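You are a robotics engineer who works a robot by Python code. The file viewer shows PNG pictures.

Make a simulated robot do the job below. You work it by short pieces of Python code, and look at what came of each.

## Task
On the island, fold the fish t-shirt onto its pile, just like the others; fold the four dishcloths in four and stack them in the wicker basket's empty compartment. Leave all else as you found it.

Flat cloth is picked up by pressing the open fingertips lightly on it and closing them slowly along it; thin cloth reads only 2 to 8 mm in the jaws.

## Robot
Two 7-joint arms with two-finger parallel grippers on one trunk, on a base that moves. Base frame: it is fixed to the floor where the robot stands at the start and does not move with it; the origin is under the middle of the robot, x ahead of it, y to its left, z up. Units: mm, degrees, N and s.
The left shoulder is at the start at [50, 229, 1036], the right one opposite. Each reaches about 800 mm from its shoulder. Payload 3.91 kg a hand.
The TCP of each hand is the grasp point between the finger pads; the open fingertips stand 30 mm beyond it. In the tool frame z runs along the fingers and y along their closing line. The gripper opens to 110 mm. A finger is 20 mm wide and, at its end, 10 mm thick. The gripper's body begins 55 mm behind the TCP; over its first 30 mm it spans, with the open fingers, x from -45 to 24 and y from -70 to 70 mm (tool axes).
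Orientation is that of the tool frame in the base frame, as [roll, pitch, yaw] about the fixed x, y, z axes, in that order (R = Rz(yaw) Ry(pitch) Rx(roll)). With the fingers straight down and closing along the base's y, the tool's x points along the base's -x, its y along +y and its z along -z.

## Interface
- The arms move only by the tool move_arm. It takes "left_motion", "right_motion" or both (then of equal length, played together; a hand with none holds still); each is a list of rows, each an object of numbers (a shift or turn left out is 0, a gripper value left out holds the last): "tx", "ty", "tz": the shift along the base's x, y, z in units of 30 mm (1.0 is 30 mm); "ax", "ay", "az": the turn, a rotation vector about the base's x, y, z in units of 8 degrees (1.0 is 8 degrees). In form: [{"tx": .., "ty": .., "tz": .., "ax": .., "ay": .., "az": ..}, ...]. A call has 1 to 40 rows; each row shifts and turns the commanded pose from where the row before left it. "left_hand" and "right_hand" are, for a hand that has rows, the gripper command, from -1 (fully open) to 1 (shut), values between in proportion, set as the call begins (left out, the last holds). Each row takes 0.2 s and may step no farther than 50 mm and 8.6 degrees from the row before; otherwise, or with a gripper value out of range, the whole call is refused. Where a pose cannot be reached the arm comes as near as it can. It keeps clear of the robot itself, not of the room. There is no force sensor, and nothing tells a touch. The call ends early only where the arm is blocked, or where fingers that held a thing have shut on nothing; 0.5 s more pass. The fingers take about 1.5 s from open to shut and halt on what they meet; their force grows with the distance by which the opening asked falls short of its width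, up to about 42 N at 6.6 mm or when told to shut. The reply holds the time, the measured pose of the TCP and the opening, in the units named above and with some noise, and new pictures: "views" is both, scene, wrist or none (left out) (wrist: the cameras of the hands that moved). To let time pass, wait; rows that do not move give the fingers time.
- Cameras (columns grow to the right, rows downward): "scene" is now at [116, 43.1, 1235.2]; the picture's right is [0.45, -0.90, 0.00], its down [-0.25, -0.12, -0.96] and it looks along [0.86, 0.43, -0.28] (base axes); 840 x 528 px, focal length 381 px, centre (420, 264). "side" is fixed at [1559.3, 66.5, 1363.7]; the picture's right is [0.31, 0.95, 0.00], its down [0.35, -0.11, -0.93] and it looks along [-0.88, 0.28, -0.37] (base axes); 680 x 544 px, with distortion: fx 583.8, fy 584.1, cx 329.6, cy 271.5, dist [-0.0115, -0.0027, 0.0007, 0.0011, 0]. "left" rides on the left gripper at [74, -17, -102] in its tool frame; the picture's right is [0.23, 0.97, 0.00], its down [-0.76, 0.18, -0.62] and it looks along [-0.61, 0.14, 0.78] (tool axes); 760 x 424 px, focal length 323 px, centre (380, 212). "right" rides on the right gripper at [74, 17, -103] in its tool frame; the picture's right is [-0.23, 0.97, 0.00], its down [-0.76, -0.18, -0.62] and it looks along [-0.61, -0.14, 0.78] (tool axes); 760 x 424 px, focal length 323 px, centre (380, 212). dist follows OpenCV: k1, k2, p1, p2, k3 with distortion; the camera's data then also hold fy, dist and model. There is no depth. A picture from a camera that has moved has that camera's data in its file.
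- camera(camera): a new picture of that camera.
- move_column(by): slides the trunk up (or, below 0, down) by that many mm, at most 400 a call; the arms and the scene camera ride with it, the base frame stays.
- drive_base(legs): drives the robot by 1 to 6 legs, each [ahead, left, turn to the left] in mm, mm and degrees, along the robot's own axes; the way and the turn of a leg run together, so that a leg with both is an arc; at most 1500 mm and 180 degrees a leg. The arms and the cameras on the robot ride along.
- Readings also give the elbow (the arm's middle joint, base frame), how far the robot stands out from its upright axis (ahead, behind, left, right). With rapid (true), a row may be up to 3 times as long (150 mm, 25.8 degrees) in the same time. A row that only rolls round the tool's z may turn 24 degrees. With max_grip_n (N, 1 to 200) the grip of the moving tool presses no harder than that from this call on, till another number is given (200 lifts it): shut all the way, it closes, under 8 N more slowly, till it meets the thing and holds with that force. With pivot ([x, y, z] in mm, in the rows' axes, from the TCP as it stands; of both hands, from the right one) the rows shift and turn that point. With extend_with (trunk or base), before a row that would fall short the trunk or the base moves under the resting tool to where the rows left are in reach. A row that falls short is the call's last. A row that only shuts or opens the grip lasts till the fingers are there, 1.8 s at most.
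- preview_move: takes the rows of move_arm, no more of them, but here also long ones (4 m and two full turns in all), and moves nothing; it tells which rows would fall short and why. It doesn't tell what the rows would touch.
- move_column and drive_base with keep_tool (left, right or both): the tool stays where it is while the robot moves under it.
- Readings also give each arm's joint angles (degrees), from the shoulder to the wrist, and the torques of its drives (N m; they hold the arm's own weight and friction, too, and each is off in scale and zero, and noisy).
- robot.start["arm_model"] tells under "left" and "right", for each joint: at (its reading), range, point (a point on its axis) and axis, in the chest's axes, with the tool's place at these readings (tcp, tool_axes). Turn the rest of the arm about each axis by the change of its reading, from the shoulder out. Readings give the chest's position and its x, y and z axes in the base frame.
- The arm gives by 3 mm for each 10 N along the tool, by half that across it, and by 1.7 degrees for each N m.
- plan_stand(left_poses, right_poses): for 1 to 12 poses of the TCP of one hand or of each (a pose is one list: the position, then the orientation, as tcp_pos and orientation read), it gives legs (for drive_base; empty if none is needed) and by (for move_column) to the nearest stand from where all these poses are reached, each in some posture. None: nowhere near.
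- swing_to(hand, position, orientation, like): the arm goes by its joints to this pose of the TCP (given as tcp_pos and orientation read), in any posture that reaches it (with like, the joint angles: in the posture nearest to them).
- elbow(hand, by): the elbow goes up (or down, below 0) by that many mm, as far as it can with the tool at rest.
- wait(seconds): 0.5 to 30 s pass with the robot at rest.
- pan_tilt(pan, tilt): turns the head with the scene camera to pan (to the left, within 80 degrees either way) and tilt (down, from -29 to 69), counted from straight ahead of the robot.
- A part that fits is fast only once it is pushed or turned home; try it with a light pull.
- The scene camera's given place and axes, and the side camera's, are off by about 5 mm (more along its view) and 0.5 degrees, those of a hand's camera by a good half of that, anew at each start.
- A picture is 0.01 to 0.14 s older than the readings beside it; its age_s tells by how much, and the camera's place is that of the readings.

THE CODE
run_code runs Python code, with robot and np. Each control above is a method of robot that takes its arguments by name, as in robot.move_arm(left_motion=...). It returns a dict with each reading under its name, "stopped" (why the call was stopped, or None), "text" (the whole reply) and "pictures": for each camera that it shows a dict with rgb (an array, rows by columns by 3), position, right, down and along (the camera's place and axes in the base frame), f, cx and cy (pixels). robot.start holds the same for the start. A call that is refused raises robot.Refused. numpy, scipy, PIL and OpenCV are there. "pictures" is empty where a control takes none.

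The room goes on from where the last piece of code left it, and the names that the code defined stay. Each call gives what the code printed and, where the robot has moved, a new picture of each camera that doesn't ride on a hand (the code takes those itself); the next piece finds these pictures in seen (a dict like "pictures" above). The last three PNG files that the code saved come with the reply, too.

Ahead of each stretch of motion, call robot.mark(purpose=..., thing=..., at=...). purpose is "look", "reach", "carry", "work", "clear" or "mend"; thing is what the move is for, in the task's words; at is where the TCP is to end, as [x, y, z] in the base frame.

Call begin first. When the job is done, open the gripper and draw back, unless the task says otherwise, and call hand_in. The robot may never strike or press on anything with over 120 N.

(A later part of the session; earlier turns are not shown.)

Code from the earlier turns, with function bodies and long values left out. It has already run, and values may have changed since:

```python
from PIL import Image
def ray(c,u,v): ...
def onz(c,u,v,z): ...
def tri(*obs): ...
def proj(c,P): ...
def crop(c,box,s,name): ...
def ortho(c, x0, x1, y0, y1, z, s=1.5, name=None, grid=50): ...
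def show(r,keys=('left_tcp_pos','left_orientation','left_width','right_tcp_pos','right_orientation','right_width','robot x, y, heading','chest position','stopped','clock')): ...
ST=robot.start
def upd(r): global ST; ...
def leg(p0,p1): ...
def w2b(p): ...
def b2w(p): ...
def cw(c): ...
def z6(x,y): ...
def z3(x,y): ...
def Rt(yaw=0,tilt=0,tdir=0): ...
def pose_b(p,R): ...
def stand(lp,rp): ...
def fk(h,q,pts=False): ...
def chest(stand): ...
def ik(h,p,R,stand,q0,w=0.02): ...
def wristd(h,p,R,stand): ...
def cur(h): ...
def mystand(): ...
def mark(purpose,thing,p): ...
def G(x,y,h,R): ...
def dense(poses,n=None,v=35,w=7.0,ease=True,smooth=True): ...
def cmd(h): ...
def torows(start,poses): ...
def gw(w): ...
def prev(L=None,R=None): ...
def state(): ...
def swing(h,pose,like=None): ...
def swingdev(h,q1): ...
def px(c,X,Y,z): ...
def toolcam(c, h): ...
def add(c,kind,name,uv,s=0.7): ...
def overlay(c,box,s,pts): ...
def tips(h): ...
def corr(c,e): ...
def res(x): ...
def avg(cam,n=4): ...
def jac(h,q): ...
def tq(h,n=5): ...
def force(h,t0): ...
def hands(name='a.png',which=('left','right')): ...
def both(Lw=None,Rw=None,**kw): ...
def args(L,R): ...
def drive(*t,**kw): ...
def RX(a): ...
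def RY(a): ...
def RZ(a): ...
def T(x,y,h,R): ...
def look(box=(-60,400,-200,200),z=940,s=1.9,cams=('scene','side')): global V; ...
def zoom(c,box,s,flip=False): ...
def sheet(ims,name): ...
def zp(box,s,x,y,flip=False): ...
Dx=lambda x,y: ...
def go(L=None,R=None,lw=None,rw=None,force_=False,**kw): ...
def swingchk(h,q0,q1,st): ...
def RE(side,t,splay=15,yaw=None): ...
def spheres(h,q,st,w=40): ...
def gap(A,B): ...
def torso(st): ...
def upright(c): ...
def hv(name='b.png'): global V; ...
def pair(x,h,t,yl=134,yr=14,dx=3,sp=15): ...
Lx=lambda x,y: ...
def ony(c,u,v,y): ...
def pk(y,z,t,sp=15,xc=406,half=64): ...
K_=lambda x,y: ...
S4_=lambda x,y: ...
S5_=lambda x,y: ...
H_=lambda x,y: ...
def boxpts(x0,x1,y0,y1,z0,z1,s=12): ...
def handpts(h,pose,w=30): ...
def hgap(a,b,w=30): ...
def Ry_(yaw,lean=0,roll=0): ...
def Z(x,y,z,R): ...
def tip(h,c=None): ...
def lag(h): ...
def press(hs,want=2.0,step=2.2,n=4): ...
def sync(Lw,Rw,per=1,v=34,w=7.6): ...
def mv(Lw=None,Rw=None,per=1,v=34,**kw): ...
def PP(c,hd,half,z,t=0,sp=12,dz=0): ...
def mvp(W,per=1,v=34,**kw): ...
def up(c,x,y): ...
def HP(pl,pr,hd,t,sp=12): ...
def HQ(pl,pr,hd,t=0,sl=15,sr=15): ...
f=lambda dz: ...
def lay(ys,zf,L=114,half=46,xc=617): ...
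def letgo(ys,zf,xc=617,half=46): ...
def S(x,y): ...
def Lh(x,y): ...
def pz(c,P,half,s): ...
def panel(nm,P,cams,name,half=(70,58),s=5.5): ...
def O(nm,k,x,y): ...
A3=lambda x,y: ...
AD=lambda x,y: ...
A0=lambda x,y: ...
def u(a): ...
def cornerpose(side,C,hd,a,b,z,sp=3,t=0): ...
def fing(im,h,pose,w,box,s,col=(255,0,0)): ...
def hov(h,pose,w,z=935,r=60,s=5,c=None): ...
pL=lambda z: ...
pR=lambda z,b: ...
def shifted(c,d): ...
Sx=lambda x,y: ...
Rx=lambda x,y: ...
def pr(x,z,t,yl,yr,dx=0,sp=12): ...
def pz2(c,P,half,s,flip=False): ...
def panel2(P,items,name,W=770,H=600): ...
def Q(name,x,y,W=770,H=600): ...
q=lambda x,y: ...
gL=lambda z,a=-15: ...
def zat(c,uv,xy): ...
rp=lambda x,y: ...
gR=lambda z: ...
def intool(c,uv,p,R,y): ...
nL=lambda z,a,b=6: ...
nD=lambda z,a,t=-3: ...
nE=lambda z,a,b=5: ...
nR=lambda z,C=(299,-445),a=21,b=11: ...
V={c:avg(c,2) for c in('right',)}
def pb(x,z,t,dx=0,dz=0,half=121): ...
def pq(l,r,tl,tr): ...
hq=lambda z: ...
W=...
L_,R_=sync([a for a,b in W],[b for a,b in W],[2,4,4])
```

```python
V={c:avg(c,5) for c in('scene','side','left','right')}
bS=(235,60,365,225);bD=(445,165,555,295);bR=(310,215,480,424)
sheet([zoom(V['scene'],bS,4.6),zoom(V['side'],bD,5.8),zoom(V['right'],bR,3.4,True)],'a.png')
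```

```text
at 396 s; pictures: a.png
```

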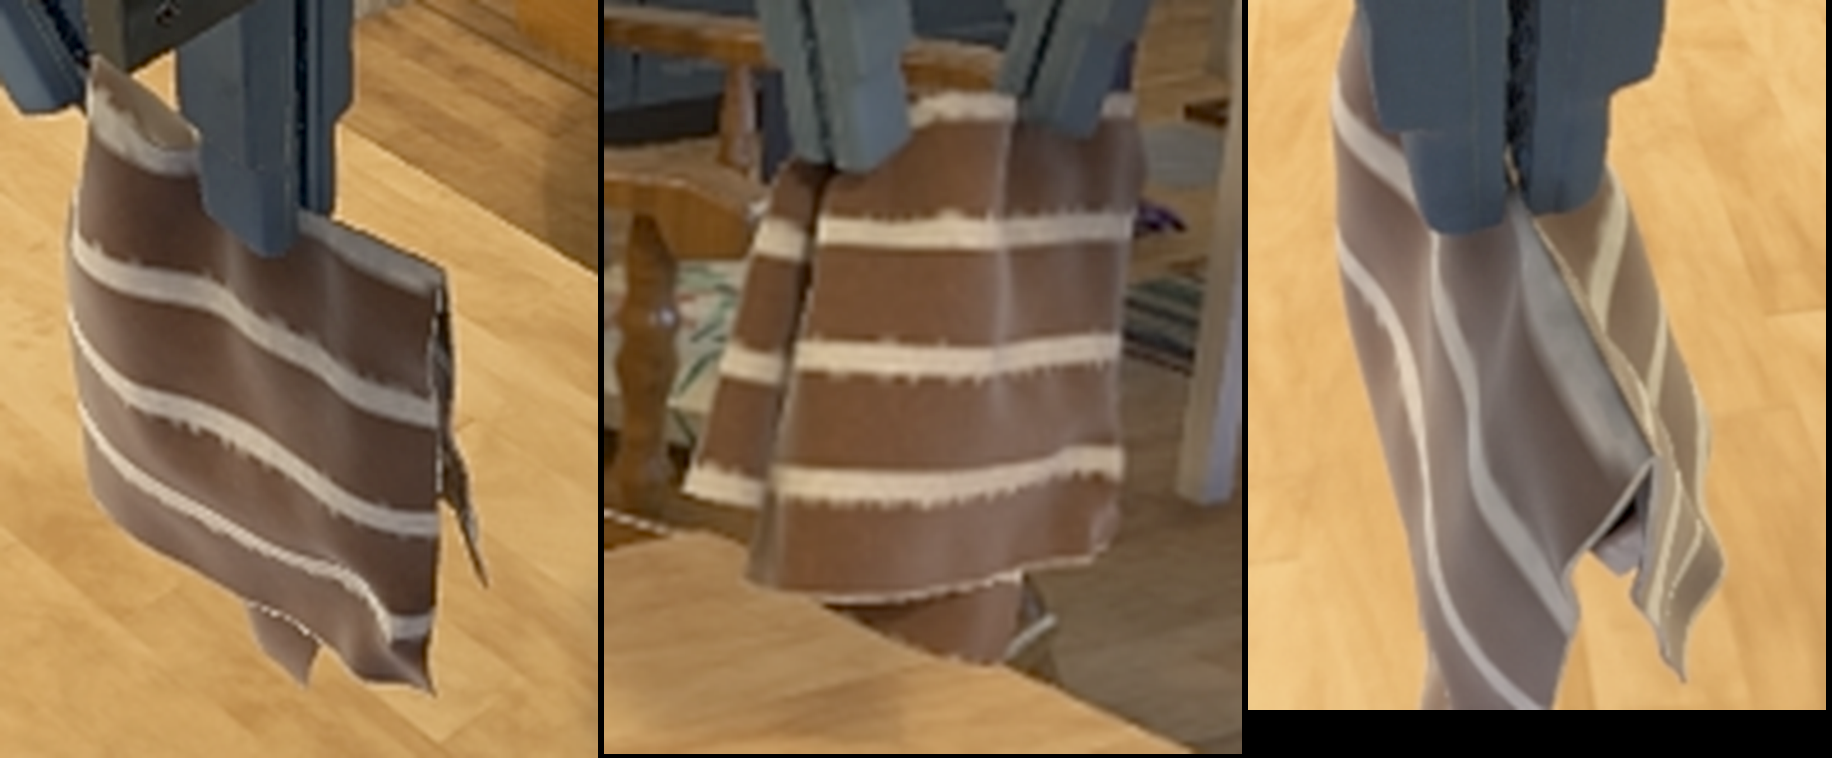

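```python
def tp(th,c=(150,-262,1175),hd=-82,d=62,deep=0):
    n=RZ(hd)@np.array([0,1,0.]);c=np.array(c,float);t=np.radians(th)
    e=np.cos(t)*n+np.sin(t)*np.array([0,0,1.]);f=np.sin(t)*n-np.cos(t)*np.array([0,0,1.])
    return Z(*c,RZ(hd)@RE('left',0,20-th)),Z(*(c-d*e+deep*f),RZ(hd)@RE('right',0,20+th))
W=[tp(28,(160,-262,1162)),tp(58,(155,-262,1175))]
L_,R_=sync([a for a,b in W],[b for a,b in W],[5,5]);print([hgap(a,b,4) for a,b in zip(L_,R_)],handpts('right',R_[-1]).min(0).round())
print(ik('left',*W[-1][0],mystand(),ST['left_joint angles']),ik('right',*W[-1][1],mystand(),ST['right_joint angles']))
prev(L_,R_)
```

```text
[35, 35, 35, 35, 36, 36, 36, 36, 35, 36] [-139. -356. 1028.]
(array([ 116.,   25., -102.,   98.,   82., -108.,  -58.]), 0.0, array([ 146.,   -8., 1360.])) (array([ 57.,  18., -68., 110.,  23., -39.,  39.]), 0.0, array([-341., -437., 1080.]))
PREVIEW every row is in reach
at 396 s; pictures: scene, side
```

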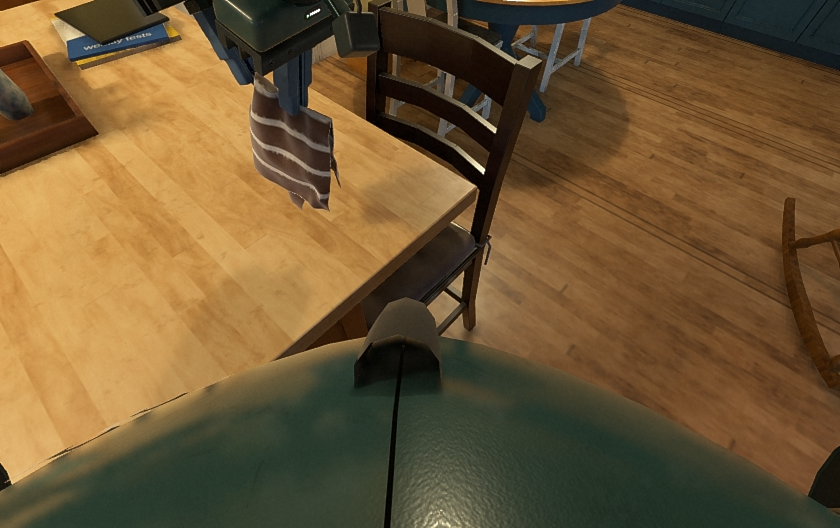

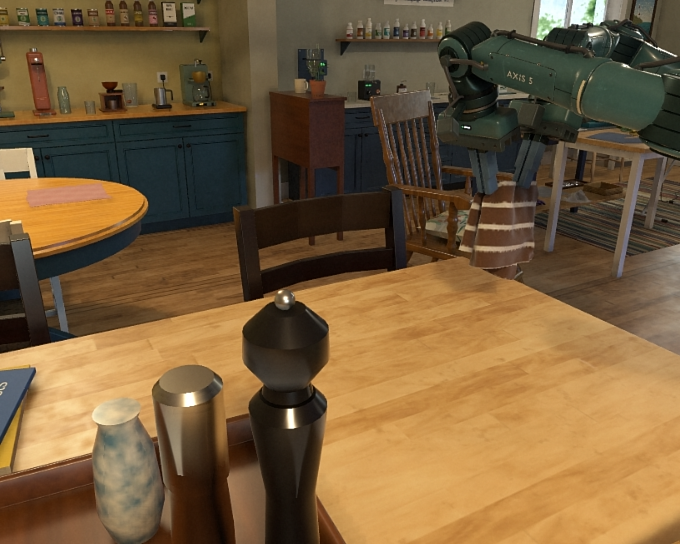

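```python
mark('mend','brown dishcloth',(93,-271,1129))
go(L_,R_)
hv()
sheet([zoom(V['scene'],(170,20,400,260),3.2),zoom(V['side'],(430,130,580,310),4.2)],'a.png')
```

```text
t 398.3 stand [-316.3   -2.7  -48.1 1236.9]
 left: tcp [ 136.3 -264.7 1198. ] tip [ 154.6 -262.4 1174.4] z [ 0.61  0.08 -0.79] y [ 0.14 -0.99  0.01] w 3.1 q [ 122.   23. -110.   98.   86. -102.  -57.] tq [12.02, -0.53, 5.63, -2.42, -0.39, -0.46, 0.0]
 right: tcp [  93.3 -270.1 1127.9] tip [ 122.4 -266.  1121.7] z [ 0.97  0.14 -0.21] y [-0.14  0.99  0.  ] w 2.1 q [ 79.  23. -91. 110.   8. -33.  74.] tq [13.03, 0.12, 6.8, 0.88, -0.5, 0.21, -0.08]
at 399 s; pictures: scene, side, b.png, a.png
```

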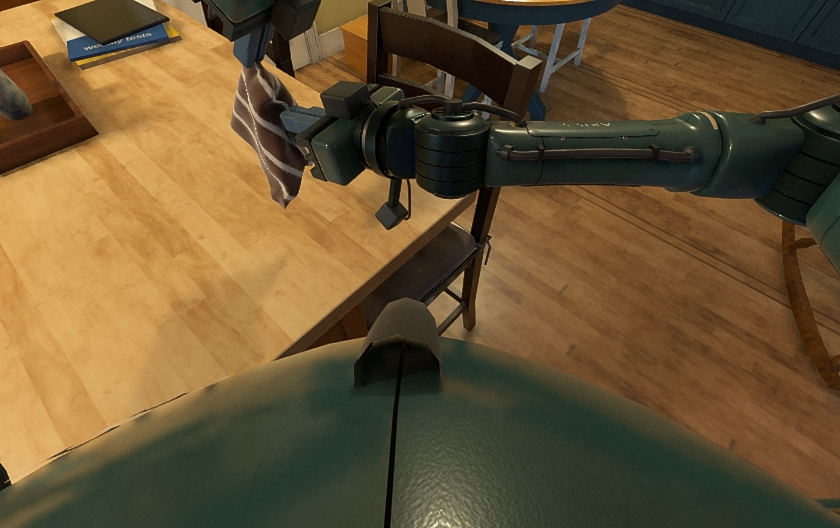

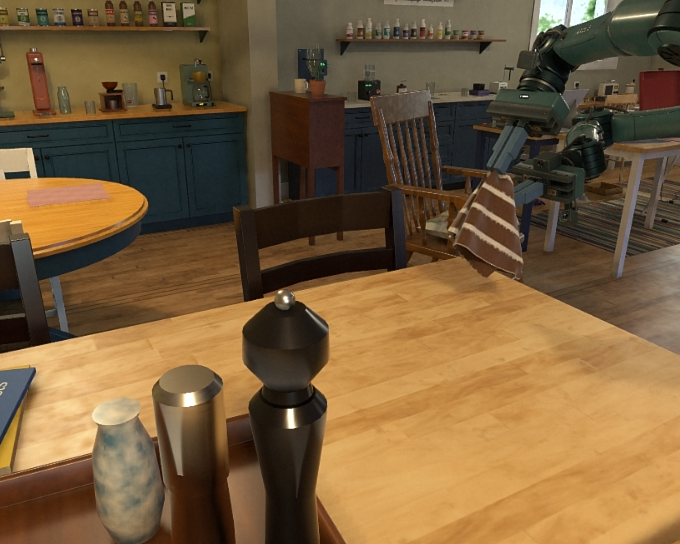

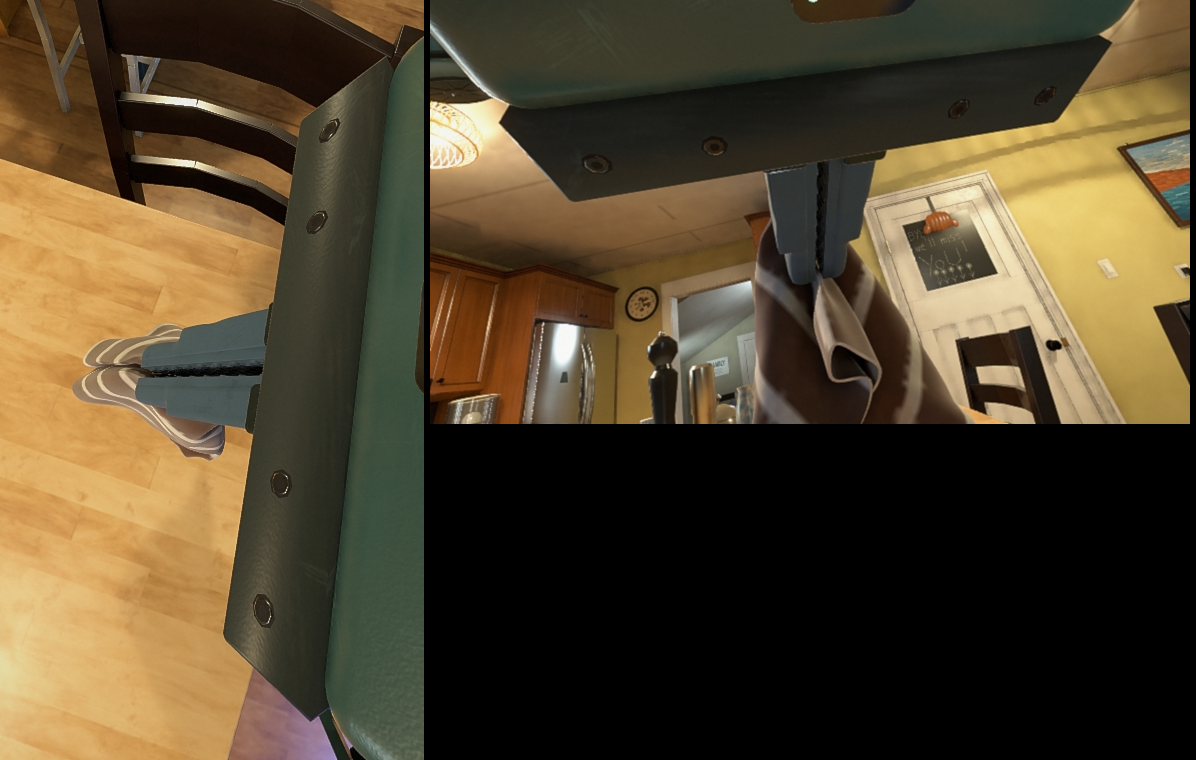

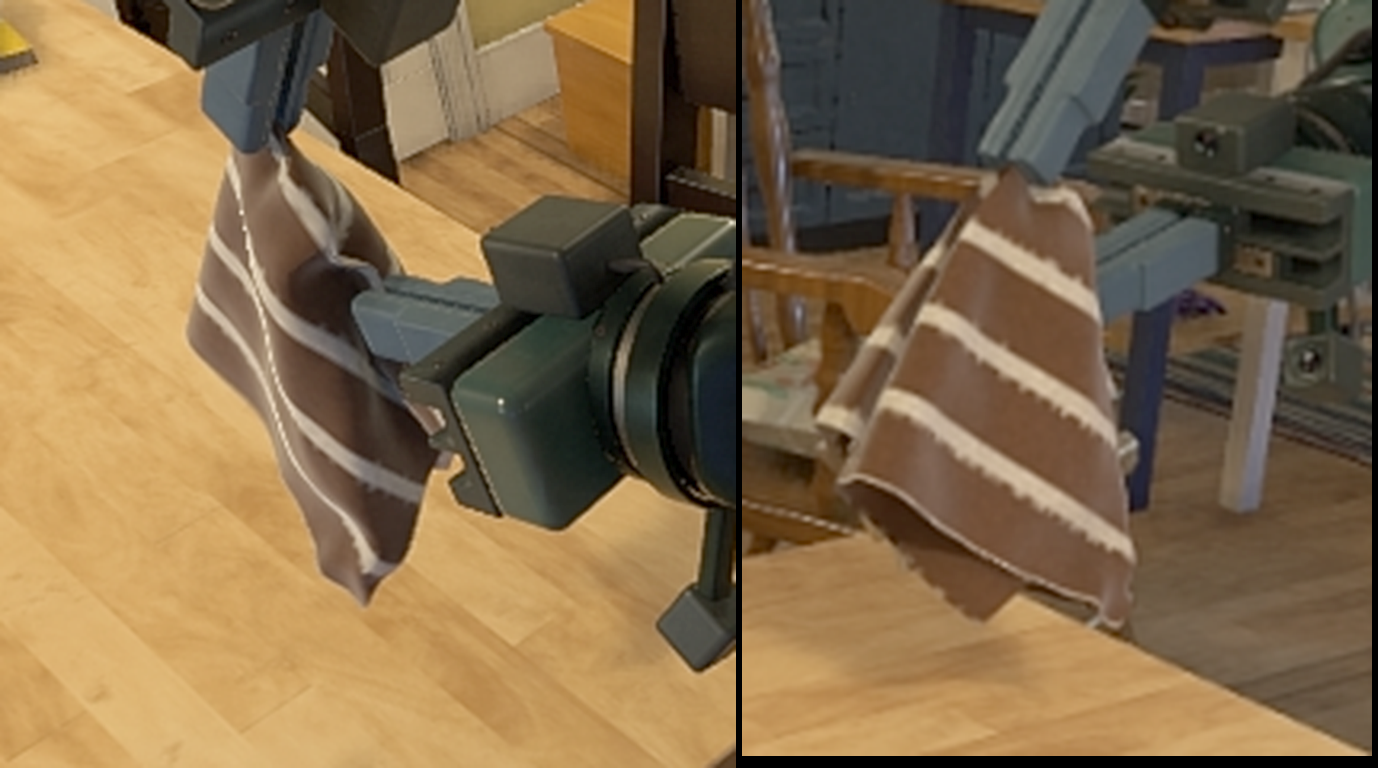

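```python
go(rw=30)
import time
hv()
V={c:avg(c,3) for c in('scene','side','left','right')}
sheet([zoom(V['scene'],(170,20,400,260),3.2),zoom(V['side'],(430,130,580,310),4.2)],'a.png')
sheet([zoom(V['right'],(260,150,560,424),3,True)],'b.png')
```

```text
t 399.9 stand [-316.5   -2.8  -48.1 1236.9]
 left: tcp [ 135.9 -265.  1198.2] tip [ 154.1 -262.5 1174.5] z [ 0.61  0.08 -0.79] y [ 0.14 -0.99  0.  ] w 3.1 q [ 122.   23. -109.   98.   86. -102.  -58.] tq [12.51, 0.22, 5.31, -2.29, -0.5, -0.35, 0.04]
 right: tcp [  93.3 -270.3 1128.1] tip [ 122.3 -266.2 1121.9] z [ 0.97  0.14 -0.21] y [-0.14  0.99  0.  ] w 30.0 q [ 79.  23. -91. 110.   8. -33.  74.] tq [12.43, -0.31, 6.93, 0.95, -0.56, 0.23, -0.01]
at 401 s; pictures: scene, side, a.png, b.png
```

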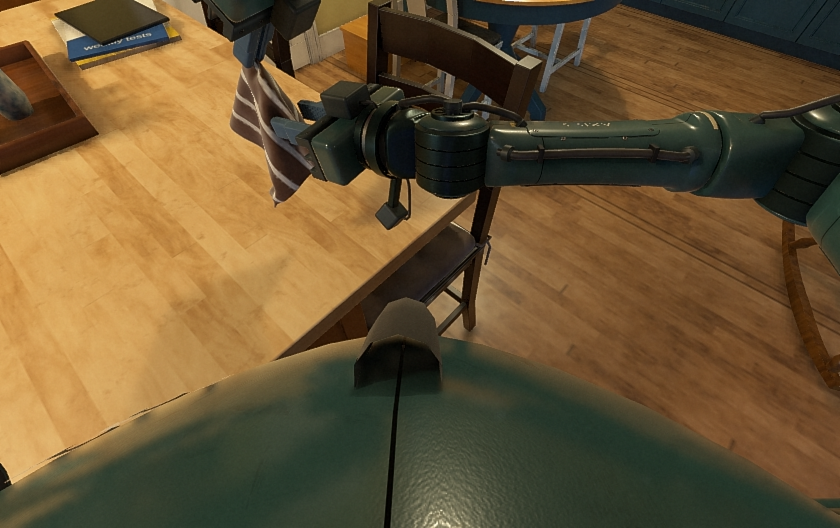

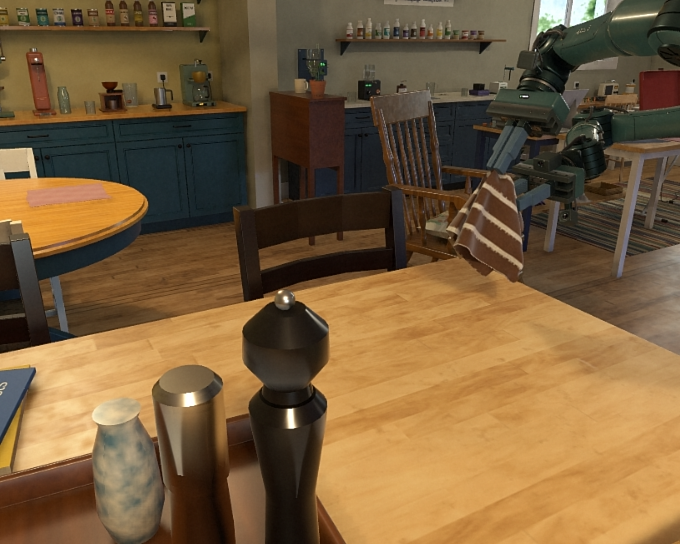

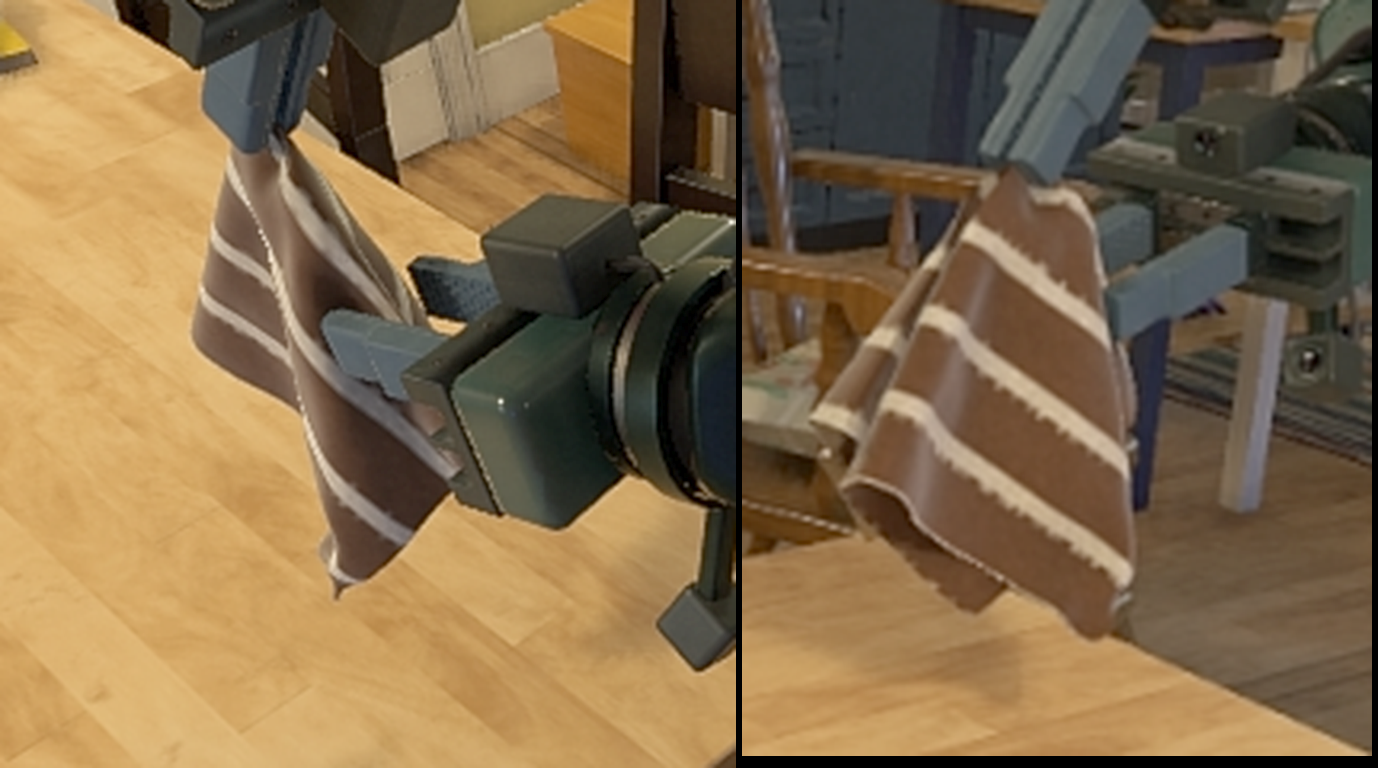

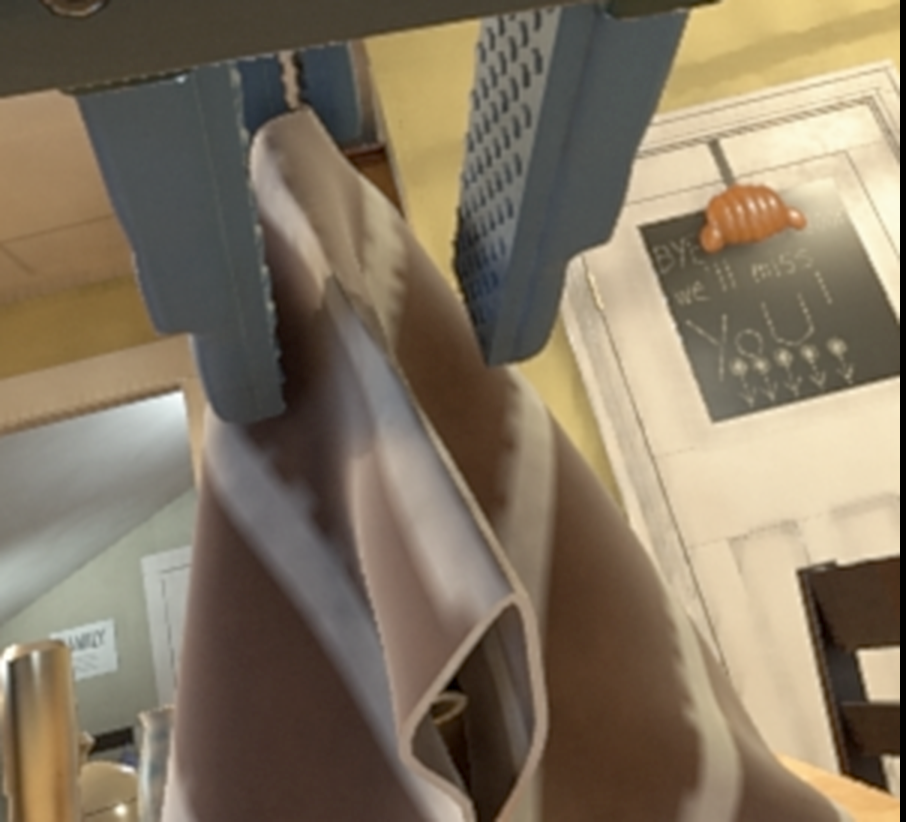

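```python
mark('mend','brown dishcloth',(45,-275,1115))
Lw=[tp(48,(158,-262,1225))[0],tp(30,(160,-262,1280))[0]]
Rw=[Z(92,-270,1118,RZ(-82)@RE('right',0,84)),Z(72,-273,1115,RZ(-82)@RE('right',0,90))]
L_,R_=sync(Lw,Rw,[3,3]);print([hgap(a,b,30) for a,b in zip(L_,R_)],handpts('right',R_[-1]).min(0).round())
go(L_,R_)
V={c:avg(c,3) for c in('scene','side','left','right')}
sheet([zoom(V['scene'],(170,0,400,220),3.4),zoom(V['side'],(430,70,590,250),4.2)],'a.png')
sheet([zoom(V['right'],(200,130,600,424),2.8,True)],'b.png')
```

```text
[65, 87, 108, 130, 151, 172] [-186. -362.  993.]
t 402.2 stand [-316.5   -2.8  -48.1 1235.9]
 left: tcp [ 154.  -263.2 1310. ] tip [ 159.  -262.6 1280.4] z [ 0.17  0.02 -0.99] y [ 0.14 -0.99  0.  ] w 3.1 q [ 127.   25. -101.   71.  110. -108.  -80.] tq [12.36, -0.33, 5.05, -2.07, -0.14, 0.04, 0.1]
 right: tcp [  41.8 -276.9 1114.1] tip [  71.5 -272.7 1114. ] z [ 0.99  0.14 -0.  ] y [-0.14  0.99 -0.  ] w 30.0 q [ 59.  31. -82. 118. -17. -29.  79.] tq [10.32, 0.14, 5.82, 3.08, -0.63, 0.07, -0.08]
at 403 s; pictures: scene, side, a.png, b.png
```

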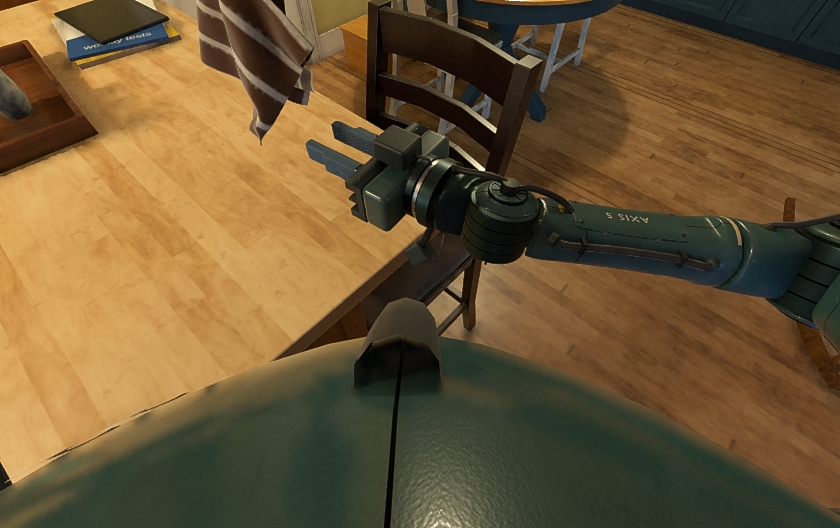

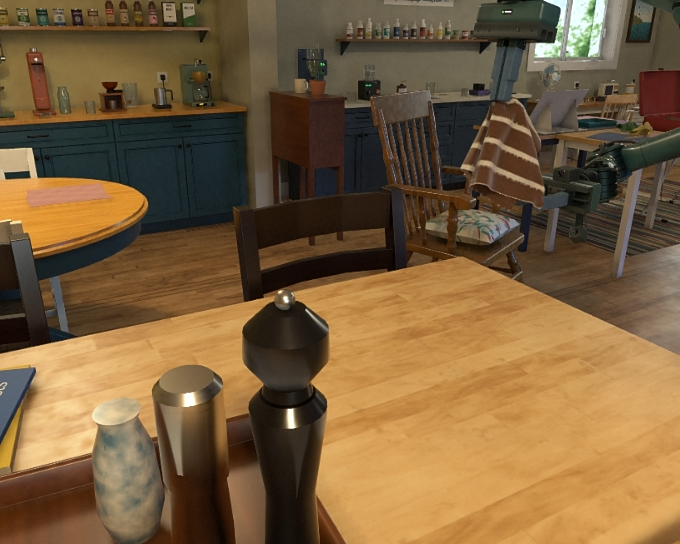

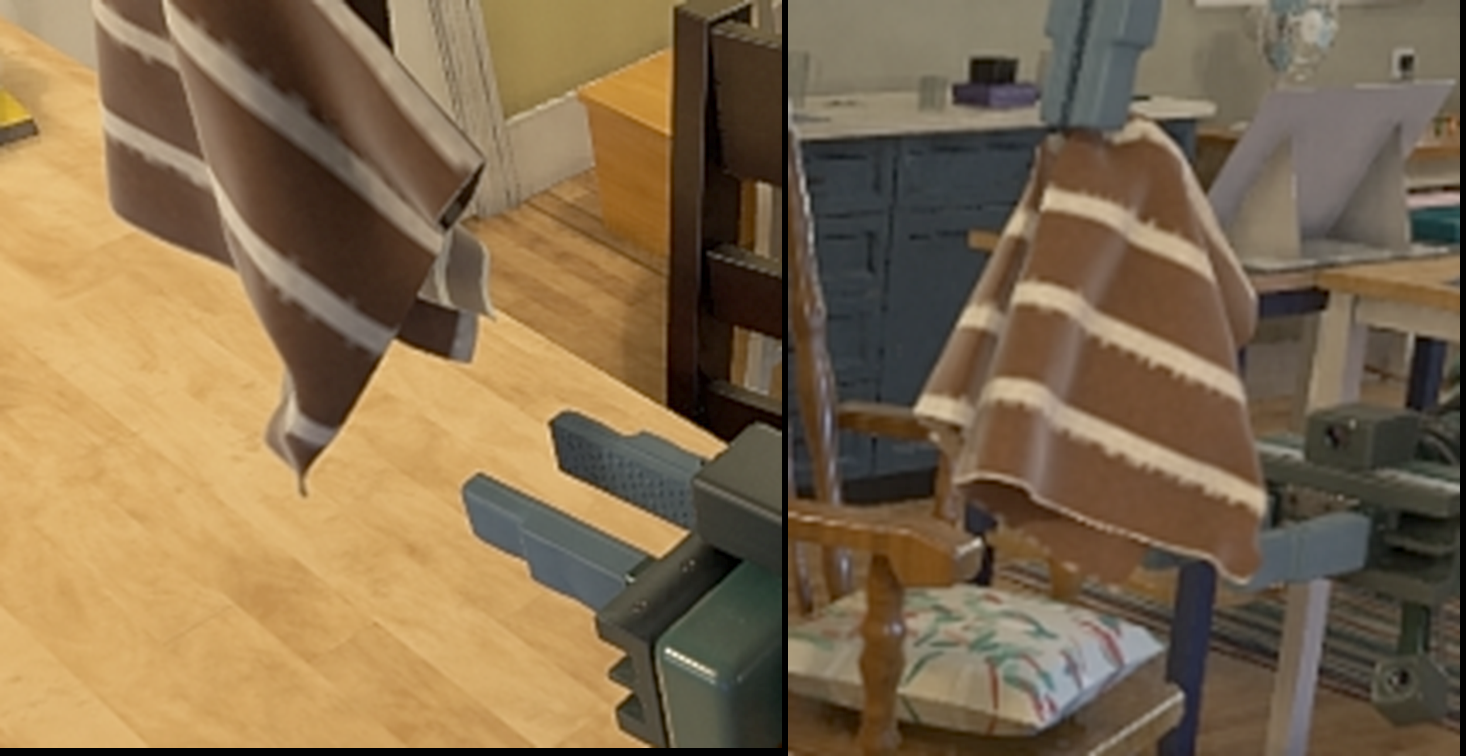

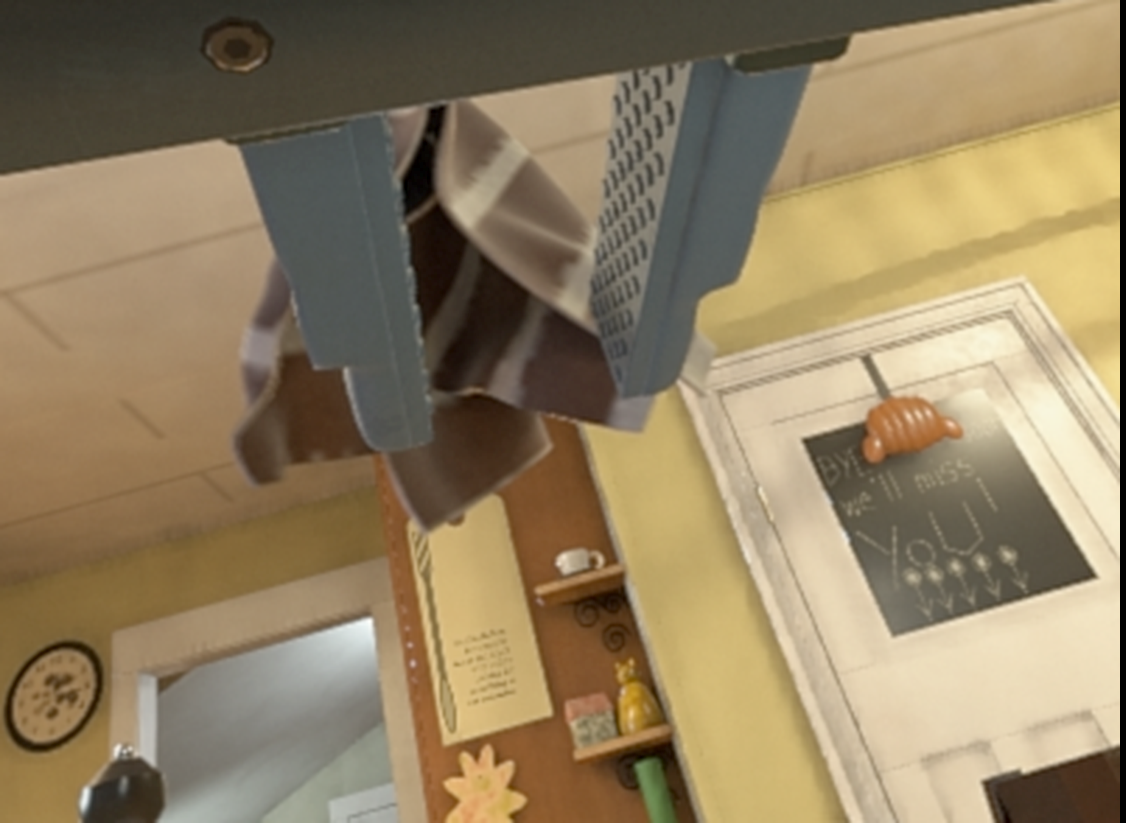

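```python
hv('b.png');state();print(mystand())
sheet([zoom(V['scene'],(180,0,420,220),3.2),zoom(V['side'],(440,90,620,290),3.5)],'a.png')
sheet([zoom(V['right'],(180,80,580,400),2.6,True)],'c.png')
```

```text
left: tcp [ 154.  -263.2 1310. ] tip [ 159.  -262.6 1280.4] z [ 0.17  0.02 -0.99] y [ 0.14 -0.99  0.  ] w 3.1 q [ 127.   25. -101.   71.  110. -108.  -80.] tq [12.36, -0.33, 5.05, -2.07, -0.14, 0.04, 0.1]
 right: tcp [  41.8 -276.9 1114.1] tip [  71.5 -272.7 1114. ] z [ 0.99  0.14 -0.  ] y [-0.14  0.99 -0.  ] w 30.0 q [ 59.  31. -82. 118. -17. -29.  79.] tq [10.32, 0.14, 5.82, 3.08, -0.63, 0.07, -0.08]
(np.float64(-316.5), np.float64(-2.8), -48.1, np.float64(1235.9))
at 403 s; pictures: b.png, a.png, c.png
```

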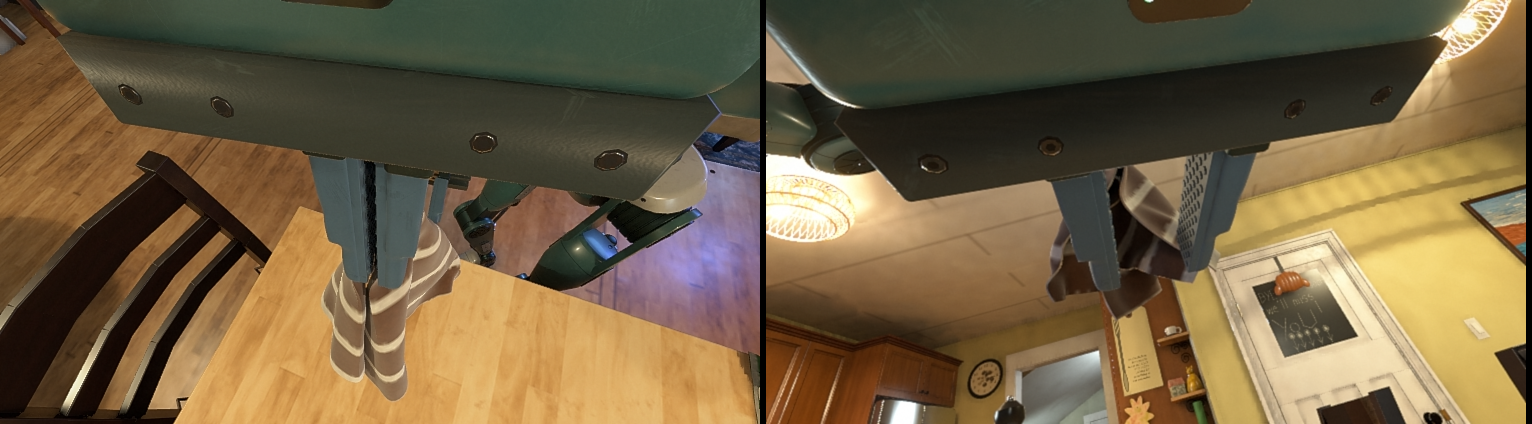

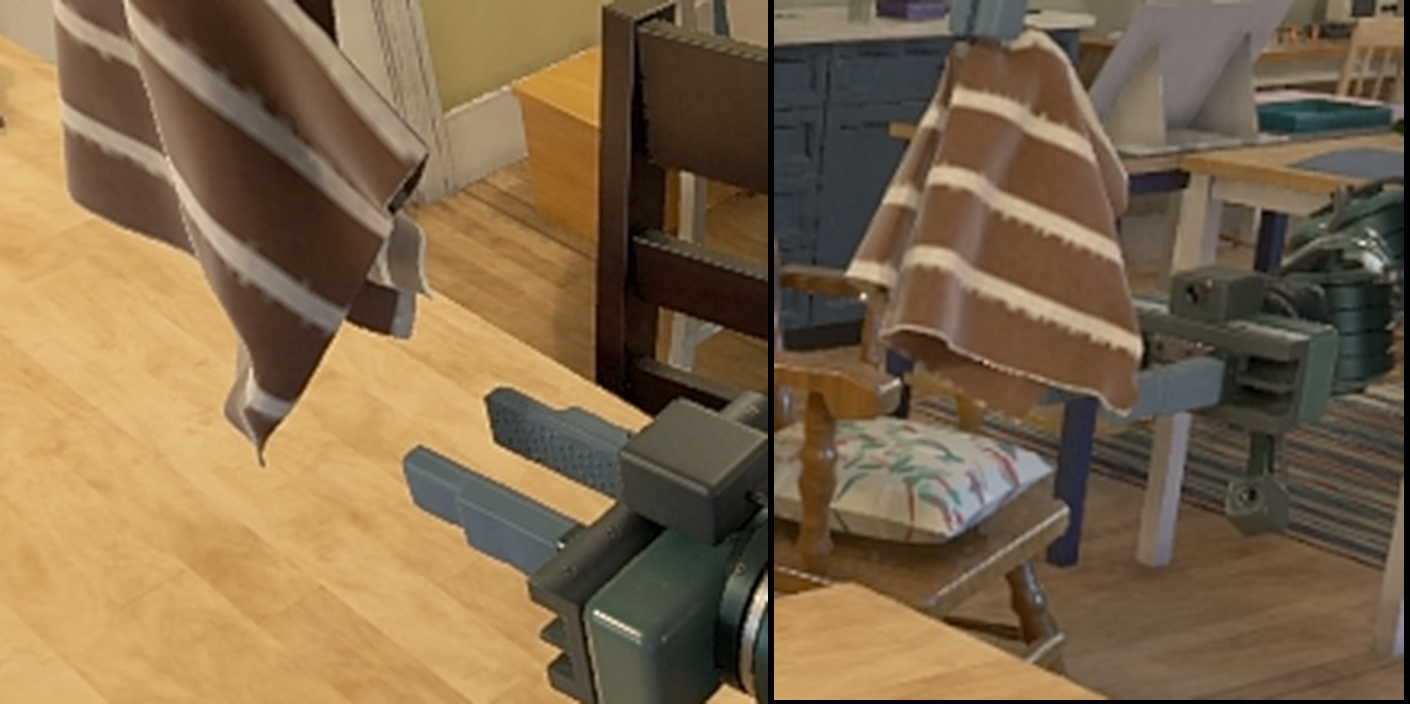

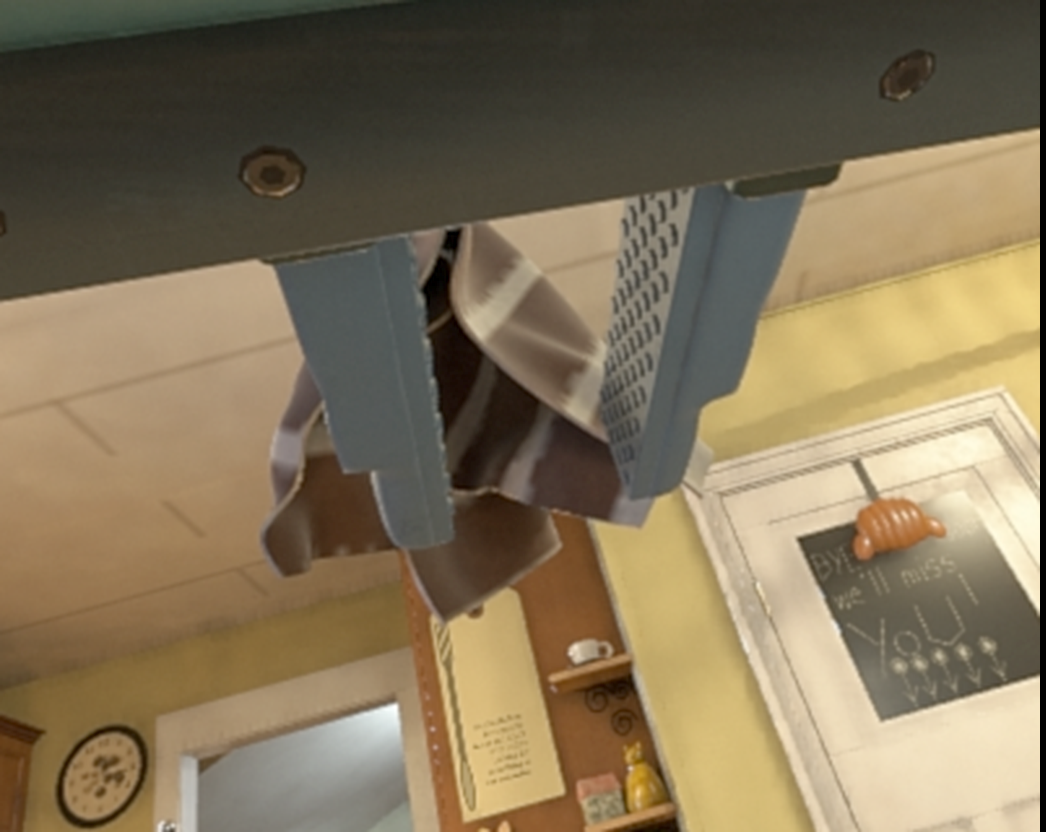

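```python
S,D,Rr,Ll=V['scene'],V['side'],V['right'],V['left']
print('near outer',tri((S,262,145),(D,538,209),up(Rr,294,301)), tri((S,262,145),up(Rr,294,301)), tri((S,262,145),(D,538,209)))
print('near outer b',tri((S,262,145),up(Rr,287,301)),tri((S,251,128),up(Rr,281,287)))
print('far outer',tri((S,315,93),up(Rr,451,269)),tri((S,315,93),up(Rr,447,267)))
print('far inner',tri((S,308,106),up(Rr,427,283)))
print('near inner',tri((D,508,209),up(Rr,350,319)))
for h in('left','right'):
    print(h,[proj(c,tip(h))[0].round(1) for c in(S,D,Rr)])
print(S['position'],D['position'],Rr['position'])
sheet([zoom(S,(225,70,345,165),7),zoom(D,(490,170,570,230),9)],'a.png')
sheet([zoom(Rr,(260,190,470,330),6,True)],'c.png')
sheet([zoom(Ll,(300,190,480,420),4,True)],'b.png')
```

```text
near outer (array([ 102.6, -218.6, 1118.4]), [1.7, 1.1, 2.0]) (array([ 101.5, -218.2, 1119.1]), [1.7, 1.7]) (array([ 103.7, -218. , 1117.3]), [0.8, 0.8])
near outer b (array([  99.4, -216.3, 1119.9]), [0.3, 0.3]) (array([ 107.9, -212.9, 1135.4]), [2.8, 2.8])
far outer (array([ 128.2, -312.3, 1124.7]), [0.5, 0.5]) (array([ 126.1, -310.5, 1126.1]), [0.0, 0.0])
far inner (array([ 122.6, -294.9, 1118. ]), [0.1, 0.1])
near inner (array([ 144.7, -241.8, 1117.6]), [0.1, 0.1])
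left [array([[202.1, -73.4]]), array([[503. , 101.5]]), array([[413.9, 263.1]])]
right [array([[321.7, 135.9]]), array([[527. , 201.2]]), array([[376.5, 164.1]])]
[-251.08751255  -80.28085093 1377.73492698] [ 815.63215     412.63721435 1364.90858105] [ -62.56587972 -272.84749943 1040.26102344]
at 403 s; pictures: a.png, c.png, b.png
```

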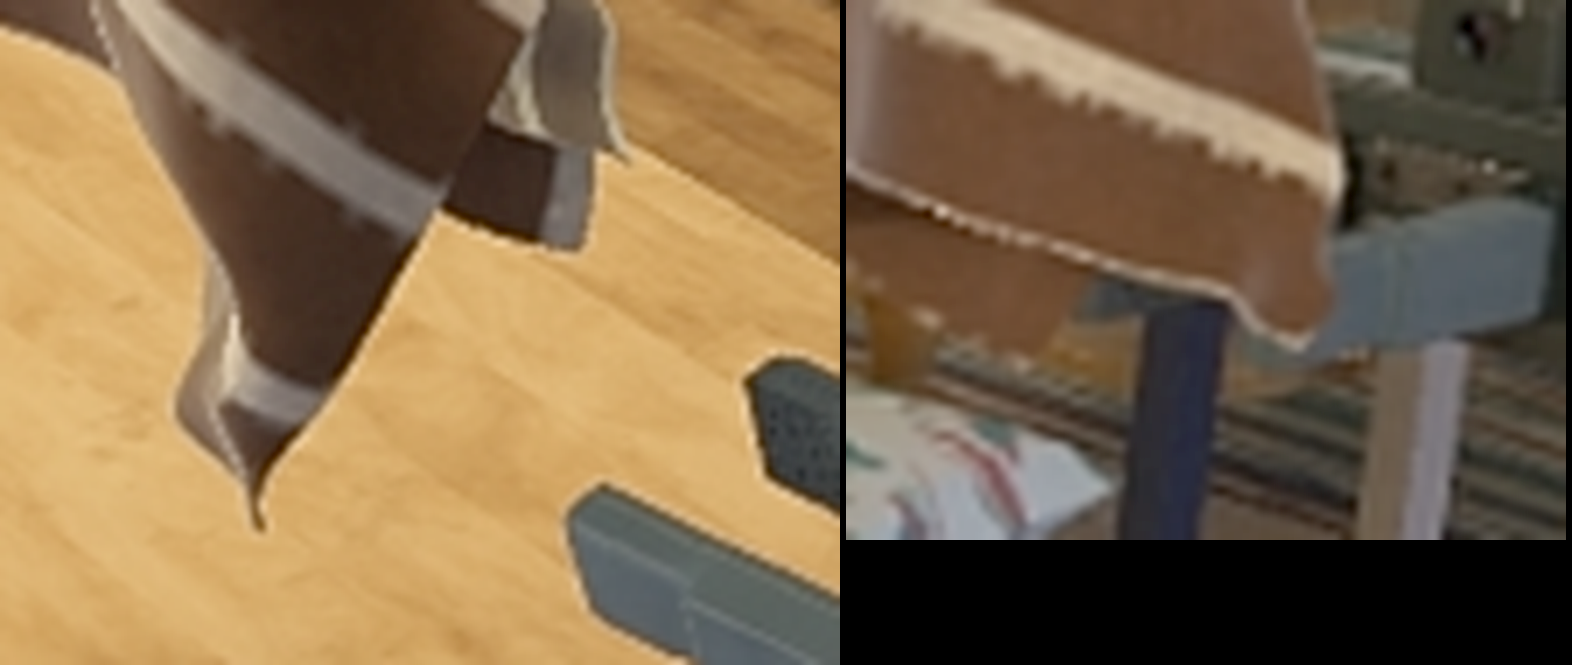

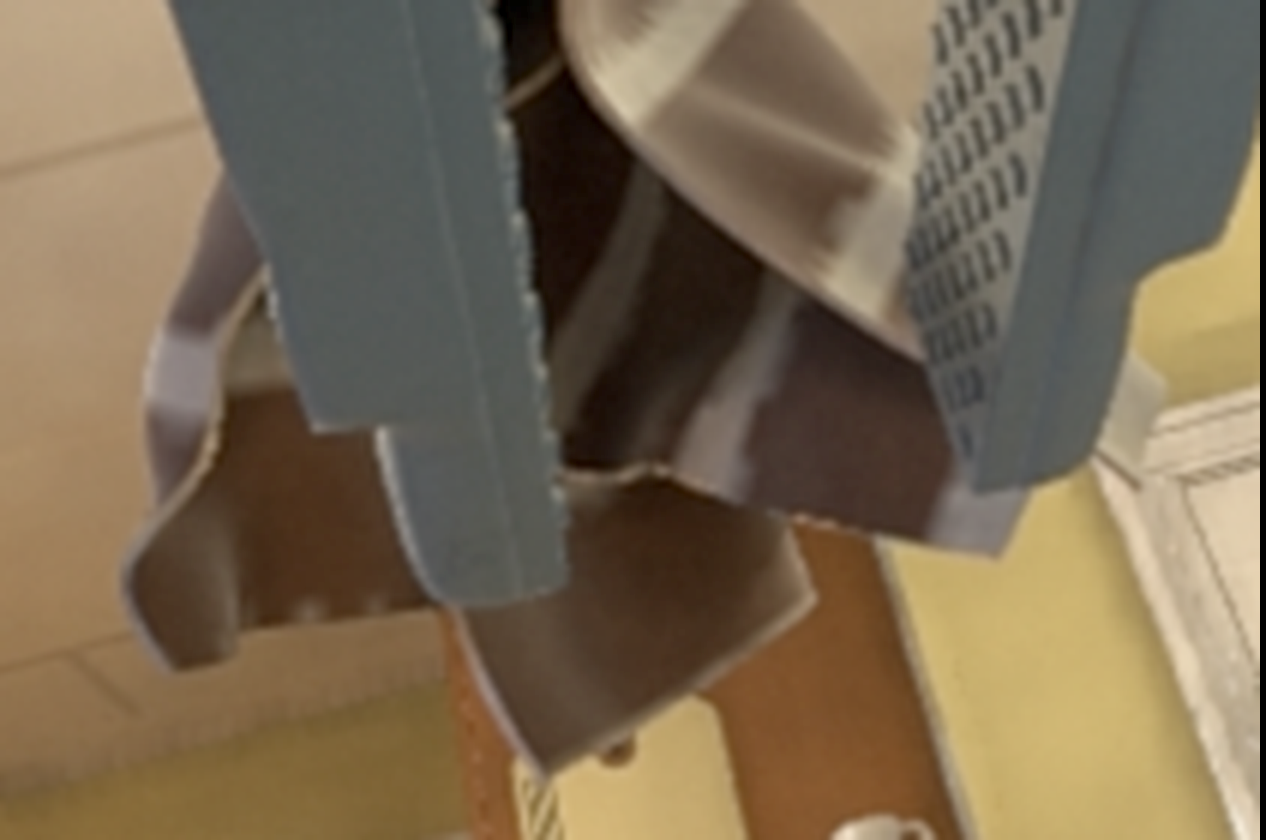

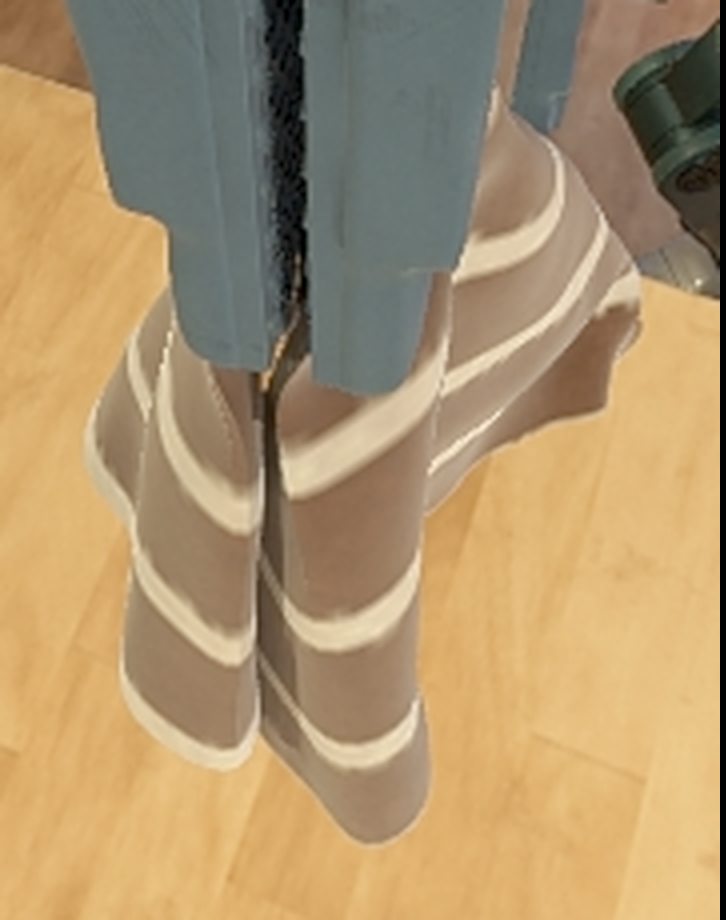

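```python
def polyx(obs,c2,poly,flip=False):
    poly=np.array(poly,float);best=None
    for a,b in zip(poly[:-1],poly[1:]):
        for t in np.linspace(0,1,25):
            q=a+(b-a)*t
            o2=up(c2,*q) if flip else (c2,*q)
            p,r=tri(obs,o2)
            if best is None or r[0]<best[1]: best=(p,r[0],q.round(1))
    return best
f=lambda x,y:(260+x/6,190+y/6)
sideedge=[f(265,270),f(222,340),f(218,420),f(190,480),f(135,550),f(125,590),f(175,665),f(235,655),f(240,625),f(440,608)]
g=lambda x,y:(225+x/7,70+y/7)
for q in[(440,200),(410,245),(370,320),(330,390),(310,420),(275,465),(258,525),(180,410),(218,405)]:
    print('scene',q,polyx((S,*g(*q)),Rr,sideedge,True))
k=lambda x,y:(490+(x-846)/9,170+y/9)
for q in[(846,170),(1000,235),(1150,275),(1235,295),(1298,348),(1335,295),(1335,200)]:
    print('side',q,polyx((D,*k(*q)),Rr,sideedge,True))
lf=lambda x,y:(300+x/4,190+y/4)
be=[lf(640,280),lf(638,335),lf(612,365),lf(606,412),lf(520,435),lf(430,515)]
for q in[(1000,235),(1150,275),(1235,295),(1298,348),(1335,295),(1335,200)]:
    print('side/left',q,polyx((D,*k(*q)),Ll,be,True))
```

```text
scene (440, 200) (array([  85.6, -243. , 1156.6]), 11.6, array([304.2, 235. ]))
scene (410, 245) (array([  85.6, -239.9, 1154.2]), 7.8, array([304.2, 235. ]))
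scene (370, 320) (array([  84.5, -235.3, 1150. ]), 1.9, array([304.2, 235. ]))
scene (330, 390) (array([  86.1, -228.4, 1143. ]), 0.1, array([296.9, 247.8]))
scene (310, 420) (array([  90.5, -225.7, 1137.3]), 0.0, array([295.6, 261.7]))
scene (275, 465) (array([  93.3, -219.4, 1131.6]), 0.1, array([287.1, 275.8]))
scene (258, 525) (array([  99.3, -216.5, 1120.3]), 0.8, array([288.1, 299.3]))
scene (180, 410) (array([ 105.9, -214. , 1137.8]), 0.0, array([285.2, 278.3]))
scene (218, 405) (array([ 102. , -218.2, 1138.4]), 0.1, array([289.8, 272.4]))
side (846, 170) (array([ 202.2, -223.8, 1163.5]), 3.7, array([333.3, 291.3]))
side (1000, 235) (array([ 158.9, -231.6, 1144.3]), 2.2, array([333.3, 291.3]))
side (1150, 275) (array([ 123.3, -231.7, 1130.9]), 0.0, array([323.6, 292.2]))
side (1235, 295) (array([ 126.9, -208.9, 1133.1]), 0.0, array([290. , 300.7]))
side (1298, 348) (array([  91.3, -225.3, 1115.2]), 0.0, array([298.3, 299.3]))
side (1335, 295) (array([  95. , -215.5, 1127.6]), 0.0, array([281.5, 285.6]))
side (1335, 200) (array([  82.2, -229.6, 1140. ]), 0.0, array([296.9, 248.3]))
side/left (1000, 235) (array([ 147.4, -244.1, 1138.1]), 0.0, array([412.2, 314.6]))
side/left (1150, 275) (array([ 125.1, -230.2, 1131.5]), 0.1, array([434.5, 297.6]))
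side/left (1235, 295) (array([ 116.4, -218.4, 1129.6]), 0.0, array([449.7, 293.5]))
side/left (1298, 348) (array([ 100.2, -217.5, 1118.2]), 0.0, array([453.3, 280.9]))
side/left (1335, 295) (array([  95.7, -214.9, 1127.8]), 0.1, array([459. , 274.4]))
side/left (1335, 200) (array([  96.5, -217. , 1144.4]), 0.1, array([459.7, 268.6]))
at 403 s; pictures: none, as the robot has not moved
```

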